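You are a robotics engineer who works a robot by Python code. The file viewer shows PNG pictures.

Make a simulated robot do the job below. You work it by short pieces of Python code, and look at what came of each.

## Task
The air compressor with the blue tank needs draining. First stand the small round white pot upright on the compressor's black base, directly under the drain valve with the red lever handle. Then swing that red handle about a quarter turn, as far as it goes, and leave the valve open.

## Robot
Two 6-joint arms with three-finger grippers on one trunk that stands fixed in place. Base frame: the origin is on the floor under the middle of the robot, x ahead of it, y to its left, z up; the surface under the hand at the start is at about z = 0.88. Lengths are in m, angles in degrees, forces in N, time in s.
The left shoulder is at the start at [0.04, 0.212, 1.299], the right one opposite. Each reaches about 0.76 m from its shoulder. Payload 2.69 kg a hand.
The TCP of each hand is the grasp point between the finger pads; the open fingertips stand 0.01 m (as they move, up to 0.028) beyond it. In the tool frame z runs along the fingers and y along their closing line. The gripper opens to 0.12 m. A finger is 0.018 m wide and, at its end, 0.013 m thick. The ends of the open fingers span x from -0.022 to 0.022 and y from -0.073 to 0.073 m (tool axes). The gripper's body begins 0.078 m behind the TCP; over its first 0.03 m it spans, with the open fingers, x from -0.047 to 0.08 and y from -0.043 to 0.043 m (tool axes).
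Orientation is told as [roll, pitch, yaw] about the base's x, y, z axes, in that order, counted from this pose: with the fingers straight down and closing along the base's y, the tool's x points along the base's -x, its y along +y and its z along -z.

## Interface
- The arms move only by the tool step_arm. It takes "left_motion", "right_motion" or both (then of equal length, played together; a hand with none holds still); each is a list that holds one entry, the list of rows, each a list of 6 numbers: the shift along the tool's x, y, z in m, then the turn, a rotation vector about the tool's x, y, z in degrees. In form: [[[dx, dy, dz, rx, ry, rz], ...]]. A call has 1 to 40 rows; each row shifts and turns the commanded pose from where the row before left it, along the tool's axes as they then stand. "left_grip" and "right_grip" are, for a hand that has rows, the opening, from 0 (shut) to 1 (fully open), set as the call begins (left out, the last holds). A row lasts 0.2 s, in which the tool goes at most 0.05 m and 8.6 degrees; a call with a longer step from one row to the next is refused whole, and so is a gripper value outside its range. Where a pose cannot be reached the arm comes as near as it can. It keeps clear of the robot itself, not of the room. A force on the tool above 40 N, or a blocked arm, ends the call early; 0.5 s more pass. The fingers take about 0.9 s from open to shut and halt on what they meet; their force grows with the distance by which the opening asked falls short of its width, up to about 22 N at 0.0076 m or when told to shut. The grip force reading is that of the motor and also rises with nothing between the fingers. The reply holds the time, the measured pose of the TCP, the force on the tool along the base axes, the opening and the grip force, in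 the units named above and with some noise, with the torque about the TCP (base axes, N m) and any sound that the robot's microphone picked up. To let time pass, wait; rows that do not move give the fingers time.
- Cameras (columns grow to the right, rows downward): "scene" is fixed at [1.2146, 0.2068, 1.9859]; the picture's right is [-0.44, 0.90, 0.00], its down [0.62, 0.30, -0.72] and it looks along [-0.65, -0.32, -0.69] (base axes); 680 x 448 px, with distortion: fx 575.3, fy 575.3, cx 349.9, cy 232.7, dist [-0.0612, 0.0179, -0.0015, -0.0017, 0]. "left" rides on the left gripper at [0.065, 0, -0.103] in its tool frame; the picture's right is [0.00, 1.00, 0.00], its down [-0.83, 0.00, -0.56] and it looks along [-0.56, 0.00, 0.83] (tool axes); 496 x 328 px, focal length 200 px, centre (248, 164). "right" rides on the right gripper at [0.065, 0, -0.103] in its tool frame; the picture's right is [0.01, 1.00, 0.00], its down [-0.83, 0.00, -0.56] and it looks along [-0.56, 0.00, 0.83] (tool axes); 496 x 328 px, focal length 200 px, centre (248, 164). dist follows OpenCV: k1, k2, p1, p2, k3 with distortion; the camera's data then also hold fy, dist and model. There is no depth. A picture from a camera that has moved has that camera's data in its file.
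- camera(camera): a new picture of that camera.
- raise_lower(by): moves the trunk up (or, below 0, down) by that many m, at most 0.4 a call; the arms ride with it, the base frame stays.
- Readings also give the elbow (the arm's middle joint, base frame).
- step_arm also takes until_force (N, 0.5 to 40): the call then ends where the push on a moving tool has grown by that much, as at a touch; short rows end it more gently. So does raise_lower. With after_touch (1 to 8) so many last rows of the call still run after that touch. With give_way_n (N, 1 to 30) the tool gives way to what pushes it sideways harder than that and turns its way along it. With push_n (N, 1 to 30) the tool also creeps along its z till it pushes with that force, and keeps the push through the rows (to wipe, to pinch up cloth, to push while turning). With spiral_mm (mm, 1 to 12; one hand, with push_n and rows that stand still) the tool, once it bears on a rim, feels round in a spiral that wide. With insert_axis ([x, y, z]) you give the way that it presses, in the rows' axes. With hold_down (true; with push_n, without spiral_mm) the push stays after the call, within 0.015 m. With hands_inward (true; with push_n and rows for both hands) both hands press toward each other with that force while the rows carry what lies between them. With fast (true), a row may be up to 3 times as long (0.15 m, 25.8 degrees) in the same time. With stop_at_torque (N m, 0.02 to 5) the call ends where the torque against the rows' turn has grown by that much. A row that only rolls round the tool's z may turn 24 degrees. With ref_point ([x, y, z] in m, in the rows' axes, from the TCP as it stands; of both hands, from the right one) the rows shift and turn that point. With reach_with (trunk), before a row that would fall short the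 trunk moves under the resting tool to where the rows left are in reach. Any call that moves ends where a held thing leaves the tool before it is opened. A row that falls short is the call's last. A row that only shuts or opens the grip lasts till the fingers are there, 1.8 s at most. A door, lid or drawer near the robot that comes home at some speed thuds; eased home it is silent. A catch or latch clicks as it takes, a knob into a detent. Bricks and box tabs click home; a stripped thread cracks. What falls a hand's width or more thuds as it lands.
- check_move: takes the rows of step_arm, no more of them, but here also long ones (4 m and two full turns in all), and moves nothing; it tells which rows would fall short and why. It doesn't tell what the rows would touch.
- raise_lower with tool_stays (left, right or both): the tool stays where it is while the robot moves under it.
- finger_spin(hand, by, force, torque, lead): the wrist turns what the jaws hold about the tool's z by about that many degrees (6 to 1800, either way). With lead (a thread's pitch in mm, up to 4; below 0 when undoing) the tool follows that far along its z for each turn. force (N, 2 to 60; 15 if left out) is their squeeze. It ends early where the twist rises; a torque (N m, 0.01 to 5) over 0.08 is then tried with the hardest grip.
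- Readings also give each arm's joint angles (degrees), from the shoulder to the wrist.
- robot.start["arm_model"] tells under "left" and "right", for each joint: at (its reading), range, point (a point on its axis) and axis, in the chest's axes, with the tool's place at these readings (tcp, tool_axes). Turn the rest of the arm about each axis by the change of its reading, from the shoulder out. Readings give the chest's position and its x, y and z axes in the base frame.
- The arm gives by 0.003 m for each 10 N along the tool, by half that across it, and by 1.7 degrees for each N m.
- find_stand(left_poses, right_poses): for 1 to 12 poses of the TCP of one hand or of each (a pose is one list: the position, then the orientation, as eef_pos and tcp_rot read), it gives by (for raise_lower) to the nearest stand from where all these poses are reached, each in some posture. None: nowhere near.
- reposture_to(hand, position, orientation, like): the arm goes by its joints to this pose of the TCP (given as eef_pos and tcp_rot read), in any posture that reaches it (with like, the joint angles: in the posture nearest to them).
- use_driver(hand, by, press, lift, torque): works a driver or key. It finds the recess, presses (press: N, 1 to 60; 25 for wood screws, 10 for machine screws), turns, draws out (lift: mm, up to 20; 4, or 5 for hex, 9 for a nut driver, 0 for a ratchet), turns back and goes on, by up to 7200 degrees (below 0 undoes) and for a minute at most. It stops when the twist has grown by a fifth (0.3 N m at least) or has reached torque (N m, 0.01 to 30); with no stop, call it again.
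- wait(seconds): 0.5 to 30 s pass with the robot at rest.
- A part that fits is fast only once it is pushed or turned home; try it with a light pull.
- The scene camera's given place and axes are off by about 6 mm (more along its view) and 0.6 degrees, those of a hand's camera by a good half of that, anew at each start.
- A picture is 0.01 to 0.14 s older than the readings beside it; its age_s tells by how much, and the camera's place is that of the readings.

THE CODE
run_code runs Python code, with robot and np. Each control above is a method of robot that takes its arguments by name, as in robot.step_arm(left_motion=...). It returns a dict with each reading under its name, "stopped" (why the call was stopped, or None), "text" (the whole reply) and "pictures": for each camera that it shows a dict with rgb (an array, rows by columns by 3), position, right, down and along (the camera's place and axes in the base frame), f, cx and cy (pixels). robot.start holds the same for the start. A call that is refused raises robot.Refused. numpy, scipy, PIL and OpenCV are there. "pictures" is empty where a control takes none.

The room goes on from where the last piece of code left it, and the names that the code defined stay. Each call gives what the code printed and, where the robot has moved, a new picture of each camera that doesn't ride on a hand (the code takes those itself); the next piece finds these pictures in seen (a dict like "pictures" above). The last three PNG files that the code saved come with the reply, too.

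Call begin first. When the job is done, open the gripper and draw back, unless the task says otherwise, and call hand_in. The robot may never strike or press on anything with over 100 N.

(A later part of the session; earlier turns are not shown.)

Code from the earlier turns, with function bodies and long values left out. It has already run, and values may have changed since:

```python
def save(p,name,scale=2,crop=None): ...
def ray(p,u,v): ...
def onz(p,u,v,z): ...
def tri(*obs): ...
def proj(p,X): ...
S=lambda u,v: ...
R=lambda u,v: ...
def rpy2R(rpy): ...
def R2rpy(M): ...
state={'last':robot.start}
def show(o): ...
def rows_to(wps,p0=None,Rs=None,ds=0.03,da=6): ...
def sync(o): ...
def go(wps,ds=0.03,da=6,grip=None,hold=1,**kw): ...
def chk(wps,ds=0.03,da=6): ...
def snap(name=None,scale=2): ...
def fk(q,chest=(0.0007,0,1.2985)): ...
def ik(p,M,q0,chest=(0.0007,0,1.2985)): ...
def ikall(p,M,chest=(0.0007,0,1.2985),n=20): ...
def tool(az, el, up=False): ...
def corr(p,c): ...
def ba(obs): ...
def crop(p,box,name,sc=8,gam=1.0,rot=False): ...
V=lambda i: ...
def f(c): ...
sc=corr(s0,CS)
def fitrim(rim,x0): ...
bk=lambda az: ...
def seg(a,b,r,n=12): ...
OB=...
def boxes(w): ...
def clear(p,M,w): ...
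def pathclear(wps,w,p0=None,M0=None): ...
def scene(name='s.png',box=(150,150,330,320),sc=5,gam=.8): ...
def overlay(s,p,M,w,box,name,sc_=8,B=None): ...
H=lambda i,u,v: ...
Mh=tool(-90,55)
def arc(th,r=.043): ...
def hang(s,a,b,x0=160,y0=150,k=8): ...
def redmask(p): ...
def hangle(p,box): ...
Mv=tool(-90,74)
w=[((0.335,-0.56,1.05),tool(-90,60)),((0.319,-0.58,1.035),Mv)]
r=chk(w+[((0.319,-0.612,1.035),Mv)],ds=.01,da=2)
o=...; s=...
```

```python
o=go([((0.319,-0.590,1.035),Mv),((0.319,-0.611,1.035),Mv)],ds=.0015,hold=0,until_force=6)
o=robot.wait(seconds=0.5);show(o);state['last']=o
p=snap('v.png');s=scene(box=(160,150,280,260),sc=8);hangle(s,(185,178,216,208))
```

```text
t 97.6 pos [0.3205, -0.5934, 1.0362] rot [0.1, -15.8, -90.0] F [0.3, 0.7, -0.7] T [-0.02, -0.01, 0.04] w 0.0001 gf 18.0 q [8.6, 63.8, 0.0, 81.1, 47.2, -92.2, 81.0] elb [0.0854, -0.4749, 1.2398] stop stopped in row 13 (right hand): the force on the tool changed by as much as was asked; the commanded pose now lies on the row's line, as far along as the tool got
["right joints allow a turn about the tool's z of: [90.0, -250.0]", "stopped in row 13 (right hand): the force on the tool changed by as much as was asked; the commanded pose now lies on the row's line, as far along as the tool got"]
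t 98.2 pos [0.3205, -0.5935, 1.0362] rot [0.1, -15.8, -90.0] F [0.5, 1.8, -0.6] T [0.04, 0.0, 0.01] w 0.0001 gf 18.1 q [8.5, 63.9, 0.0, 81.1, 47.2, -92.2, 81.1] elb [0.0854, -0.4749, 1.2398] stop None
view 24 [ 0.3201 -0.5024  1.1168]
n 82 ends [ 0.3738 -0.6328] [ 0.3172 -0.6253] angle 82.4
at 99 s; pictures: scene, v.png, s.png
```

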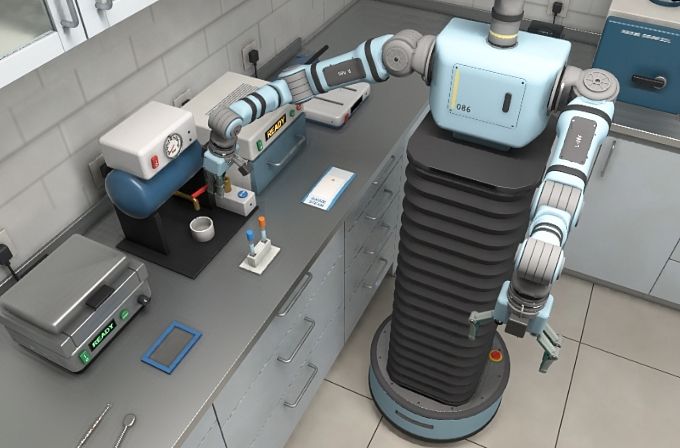

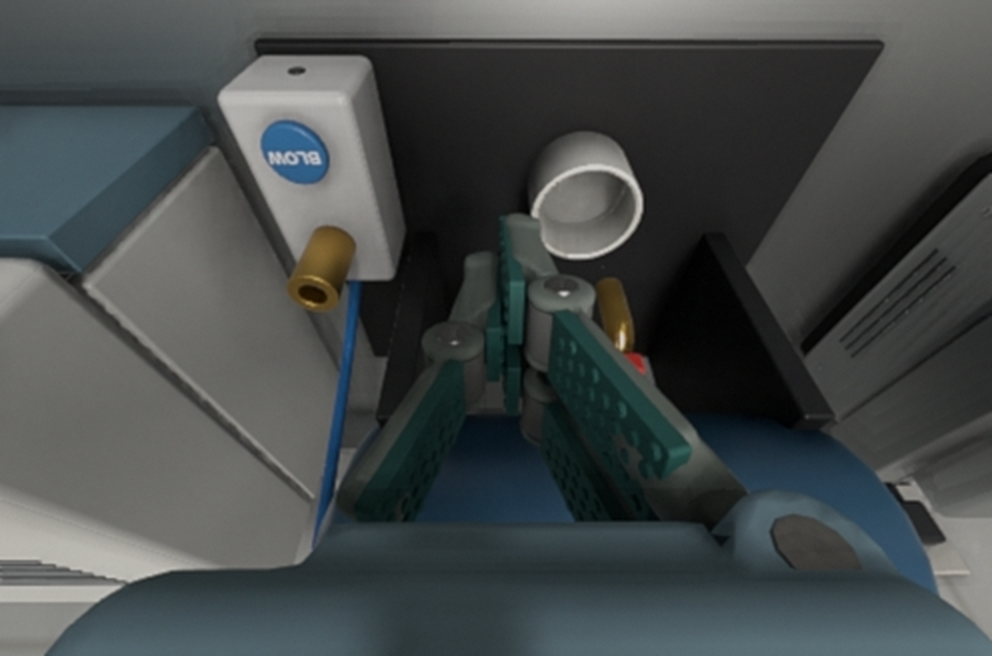

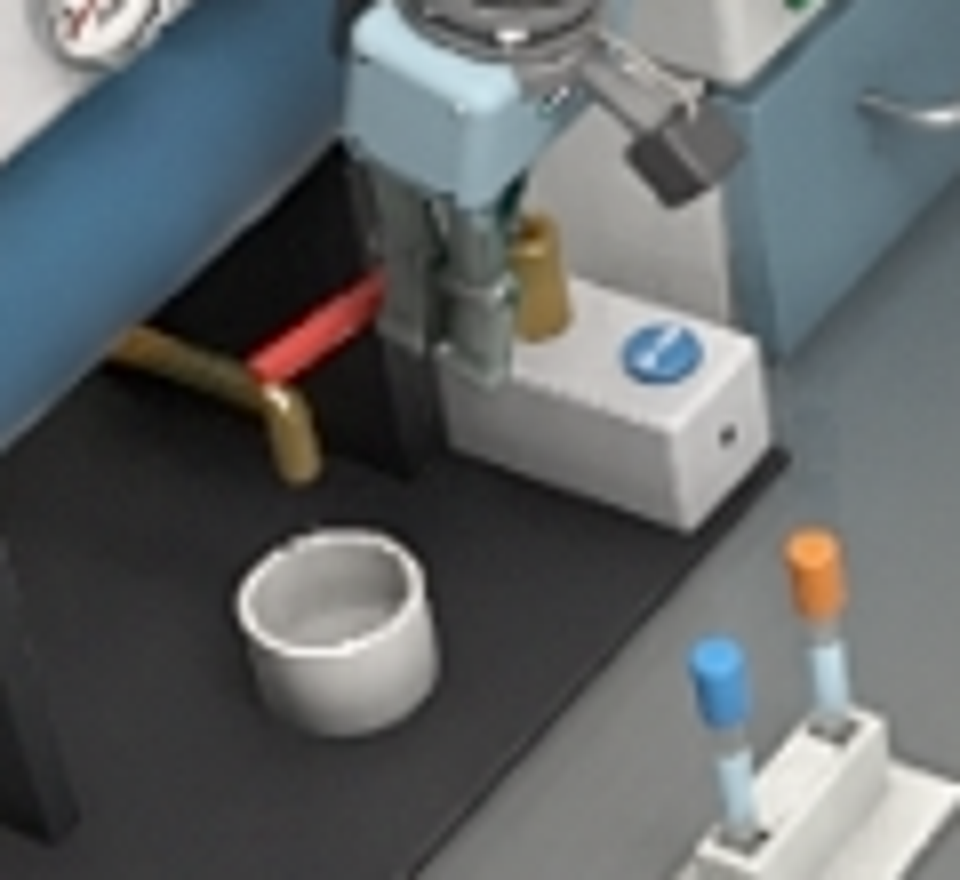

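```python
sync(o)
w=[((0.321,-0.57,1.037),Mv),((0.35,-0.53,1.075),tool(-85,58)),((0.37,-0.50,1.08),tool(-82,48))]
pathclear(w,0);r=chk(w,ds=.01,da=3)
o=go(w,ds=.01,da=3,hold=2)
o=go([],grip=1,hold=5)
o=robot.wait(seconds=5);show(o);state['last']=o
p=snap('v.png');s=scene(box=(160,150,280,280),sc=7);hangle(s,(185,178,216,208));hangle(V(-1),(190,120,290,190))
crop(p,(190,20,310,170),'a.png',7,.8,rot=True)
```

```text
[ 0.321 -0.57   1.037] {'handle': (0, 'f+'), 'spout': (27, 'f+')}
[ 0.35  -0.53   1.075] {'handle': (22, 'f+'), 'spout': (38, 'f+')}
[ 0.37 -0.5   1.08] {}
every row is in reach
t 104.8 pos [0.3706, -0.5003, 1.078] rot [-0.1, -42.4, -82.0] F [-0.5, 1.0, -0.5] T [-0.02, -0.02, -0.01] w 0.0001 gf 18.6 q [16.2, 34.6, 0.0, 107.2, -8.3, -113.9, 70.8] elb [0.1363, -0.3822, 1.1401] stop None
["right joints allow a turn about the tool's z of: [100.0, -240.0]"]
t 106.7 pos [0.3705, -0.5006, 1.078] rot [-0.2, -42.3, -82.2] F [0.5, -0.5, 0.1] T [0.02, -0.02, -0.01] w 0.1199 gf 0.2 q [16.2, 34.8, 0.0, 107.2, -8.1, -113.9, 70.9] elb [0.135, -0.377, 1.1378] stop None
["right joints allow a turn about the tool's z of: [100.0, -240.0]"]
t 111.7 pos [0.3706, -0.5006, 1.078] rot [-0.2, -42.3, -82.2] F [-0.1, 1.1, -0.3] T [0.02, -0.01, 0.03] w 0.1199 gf 0.0 q [16.2, 34.8, 0.0, 107.2, -8.1, -113.9, 70.9] elb [0.135, -0.377, 1.1378] stop None
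view 25 [ 0.3551 -0.3855  1.1113]
n 106 ends [ 0.3753 -0.6332] [ 0.3131 -0.6231] angle 80.7
n 455 ends [ 0.3789 -0.6375] [ 0.3143 -0.6212] angle 75.8
at 112 s; pictures: scene, v.png, s.png, a.png
```

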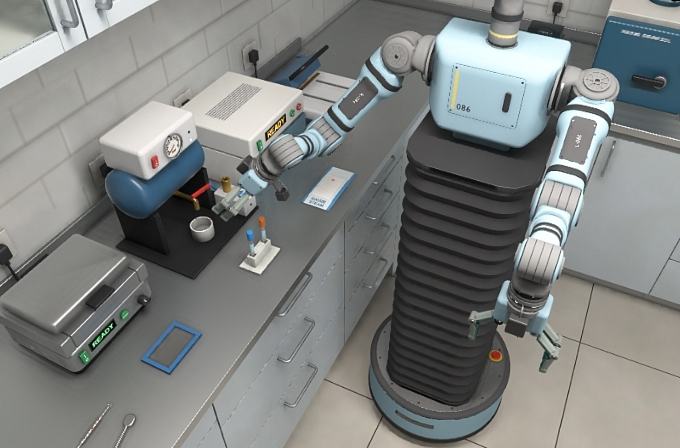

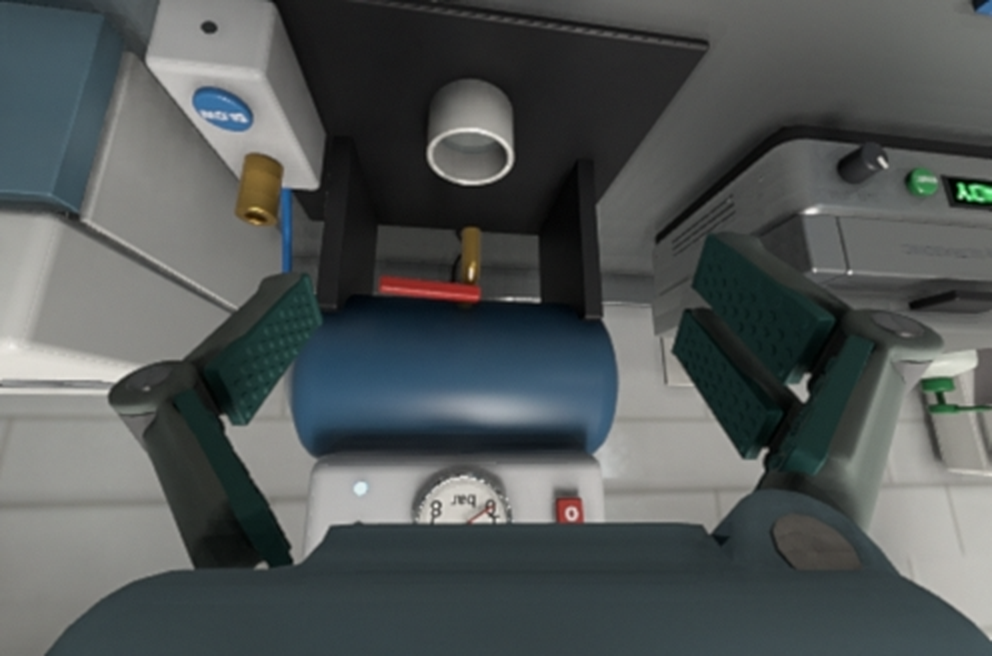

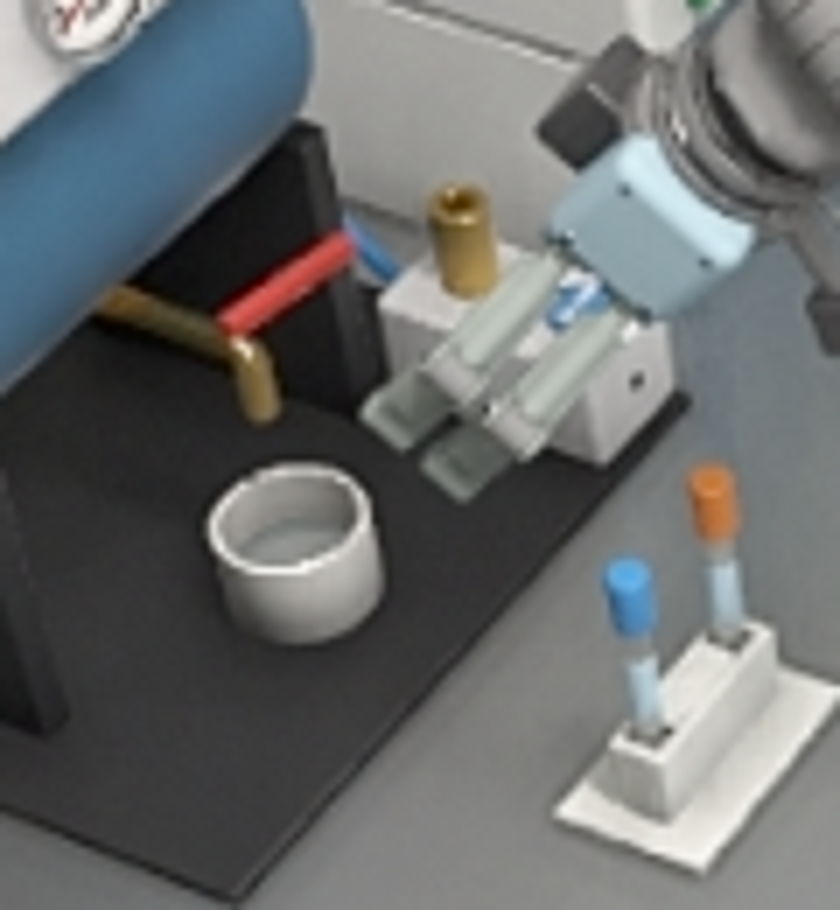

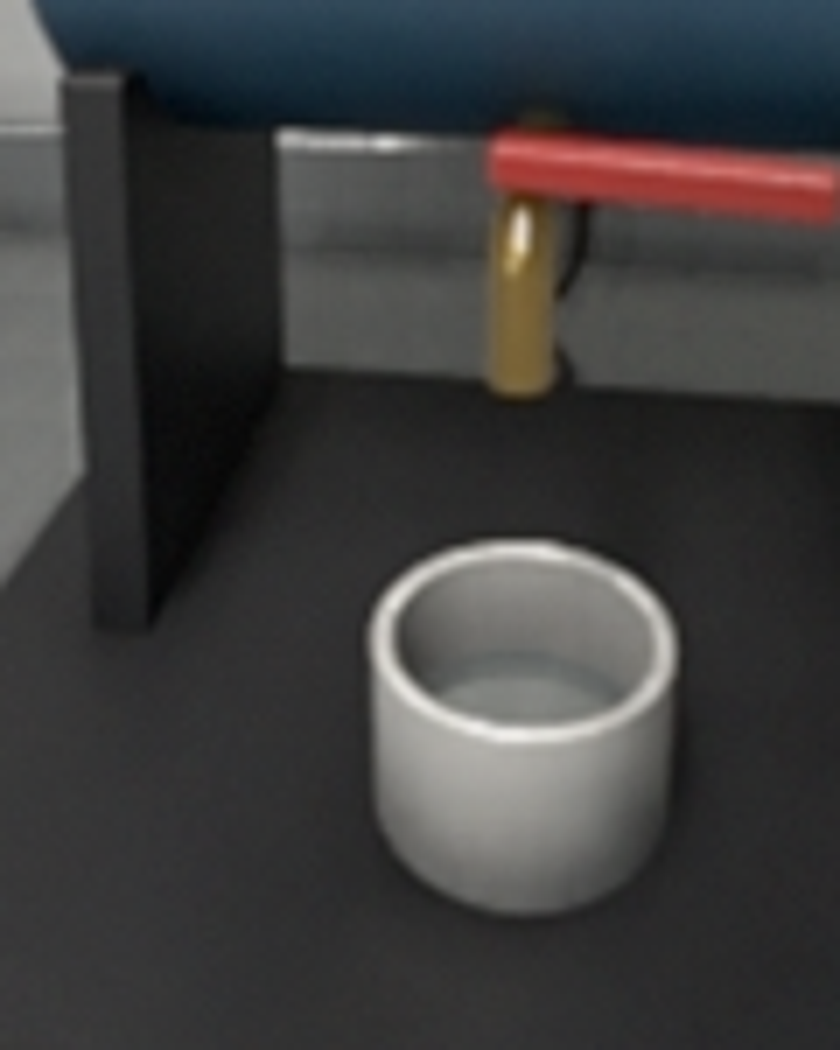

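```python
w=[((0.40,-0.47,1.085),tool(-80,42)),((0.43,-0.44,1.09),tool(-75,42))]
pathclear(w,.12);r=chk(w,ds=.015,da=3)
if 'every row' in r['text']: o=go(w,ds=.015,da=3,hold=2)
o=robot.wait(seconds=10);show(o);state['last']=o
p=snap('v.png');s=scene(box=(95,95,300,300),sc=5);hangle(s,(185,178,216,208))
```

```text
[ 0.4   -0.47   1.085] {}
[ 0.43 -0.44  1.09] {}
every row is in reach
t 113.6 pos [0.431, -0.4403, 1.0888] rot [-0.5, -48.2, -74.9] F [0.1, -0.4, -0.3] T [-0.02, 0.0, -0.01] w 0.1199 gf 0.0 q [24.1, 14.8, 0.0, 102.3, -33.1, -106.4, 55.6] elb [0.181, -0.2877, 1.117] stop None
["right joints allow a turn about the tool's z of: [110.0, -220.0]"]
t 123.6 pos [0.4311, -0.4402, 1.0888] rot [-0.5, -48.2, -74.9] F [-0.9, -0.2, -0.4] T [0.01, -0.01, -0.03] w 0.1199 gf 0.0 q [24.1, 14.8, 0.0, 102.4, -33.1, -106.4, 55.6] elb [0.181, -0.2877, 1.117] stop None
view 26 [ 0.4    -0.3247  1.1089]
n 105 ends [ 0.3751 -0.6332] [ 0.3131 -0.6231] angle 80.8
at 124 s; pictures: scene, v.png, s.png
```

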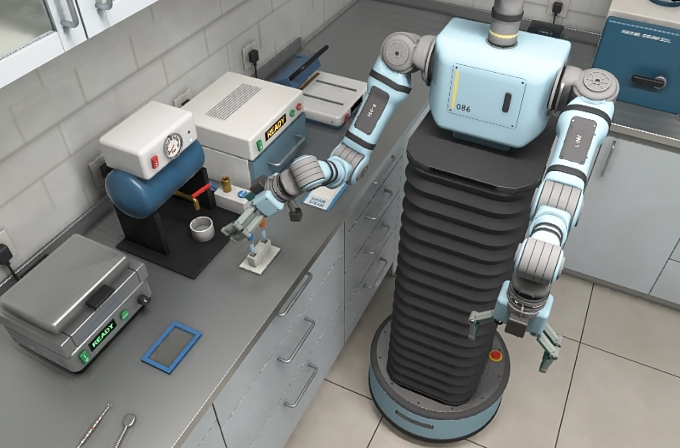

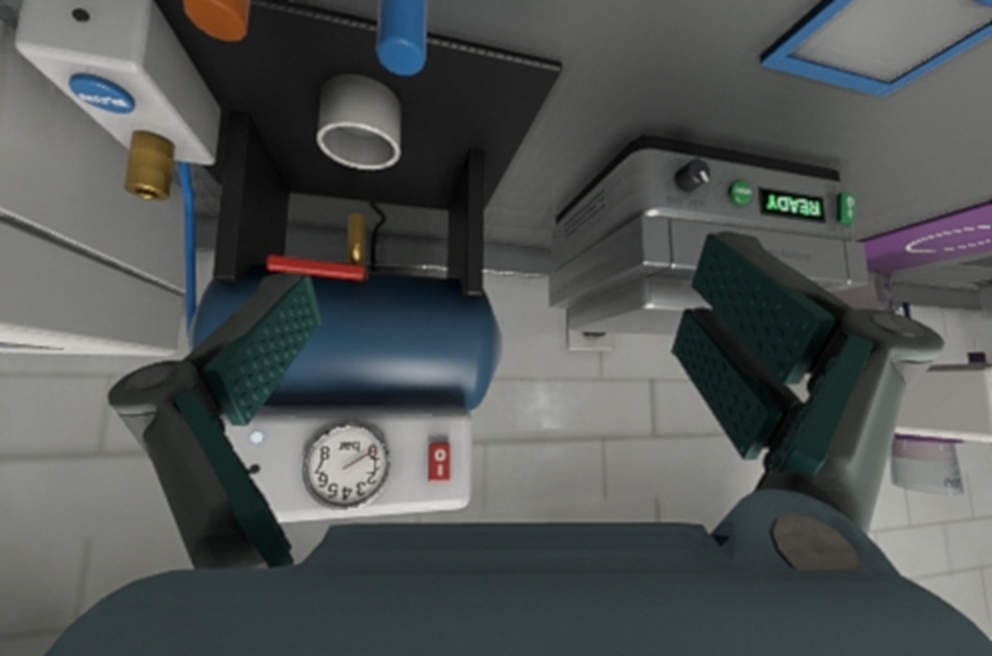

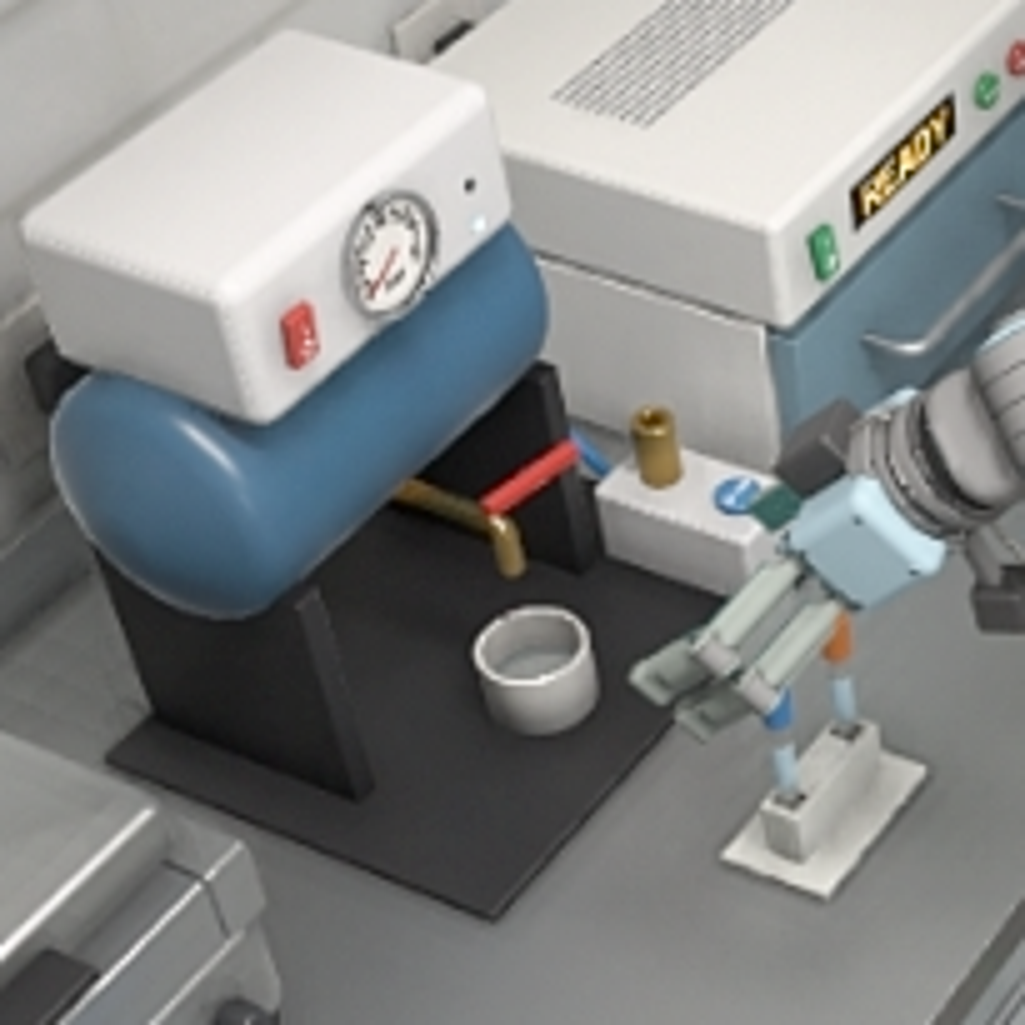

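Request:
hand_in()

```text
Handed in.
```

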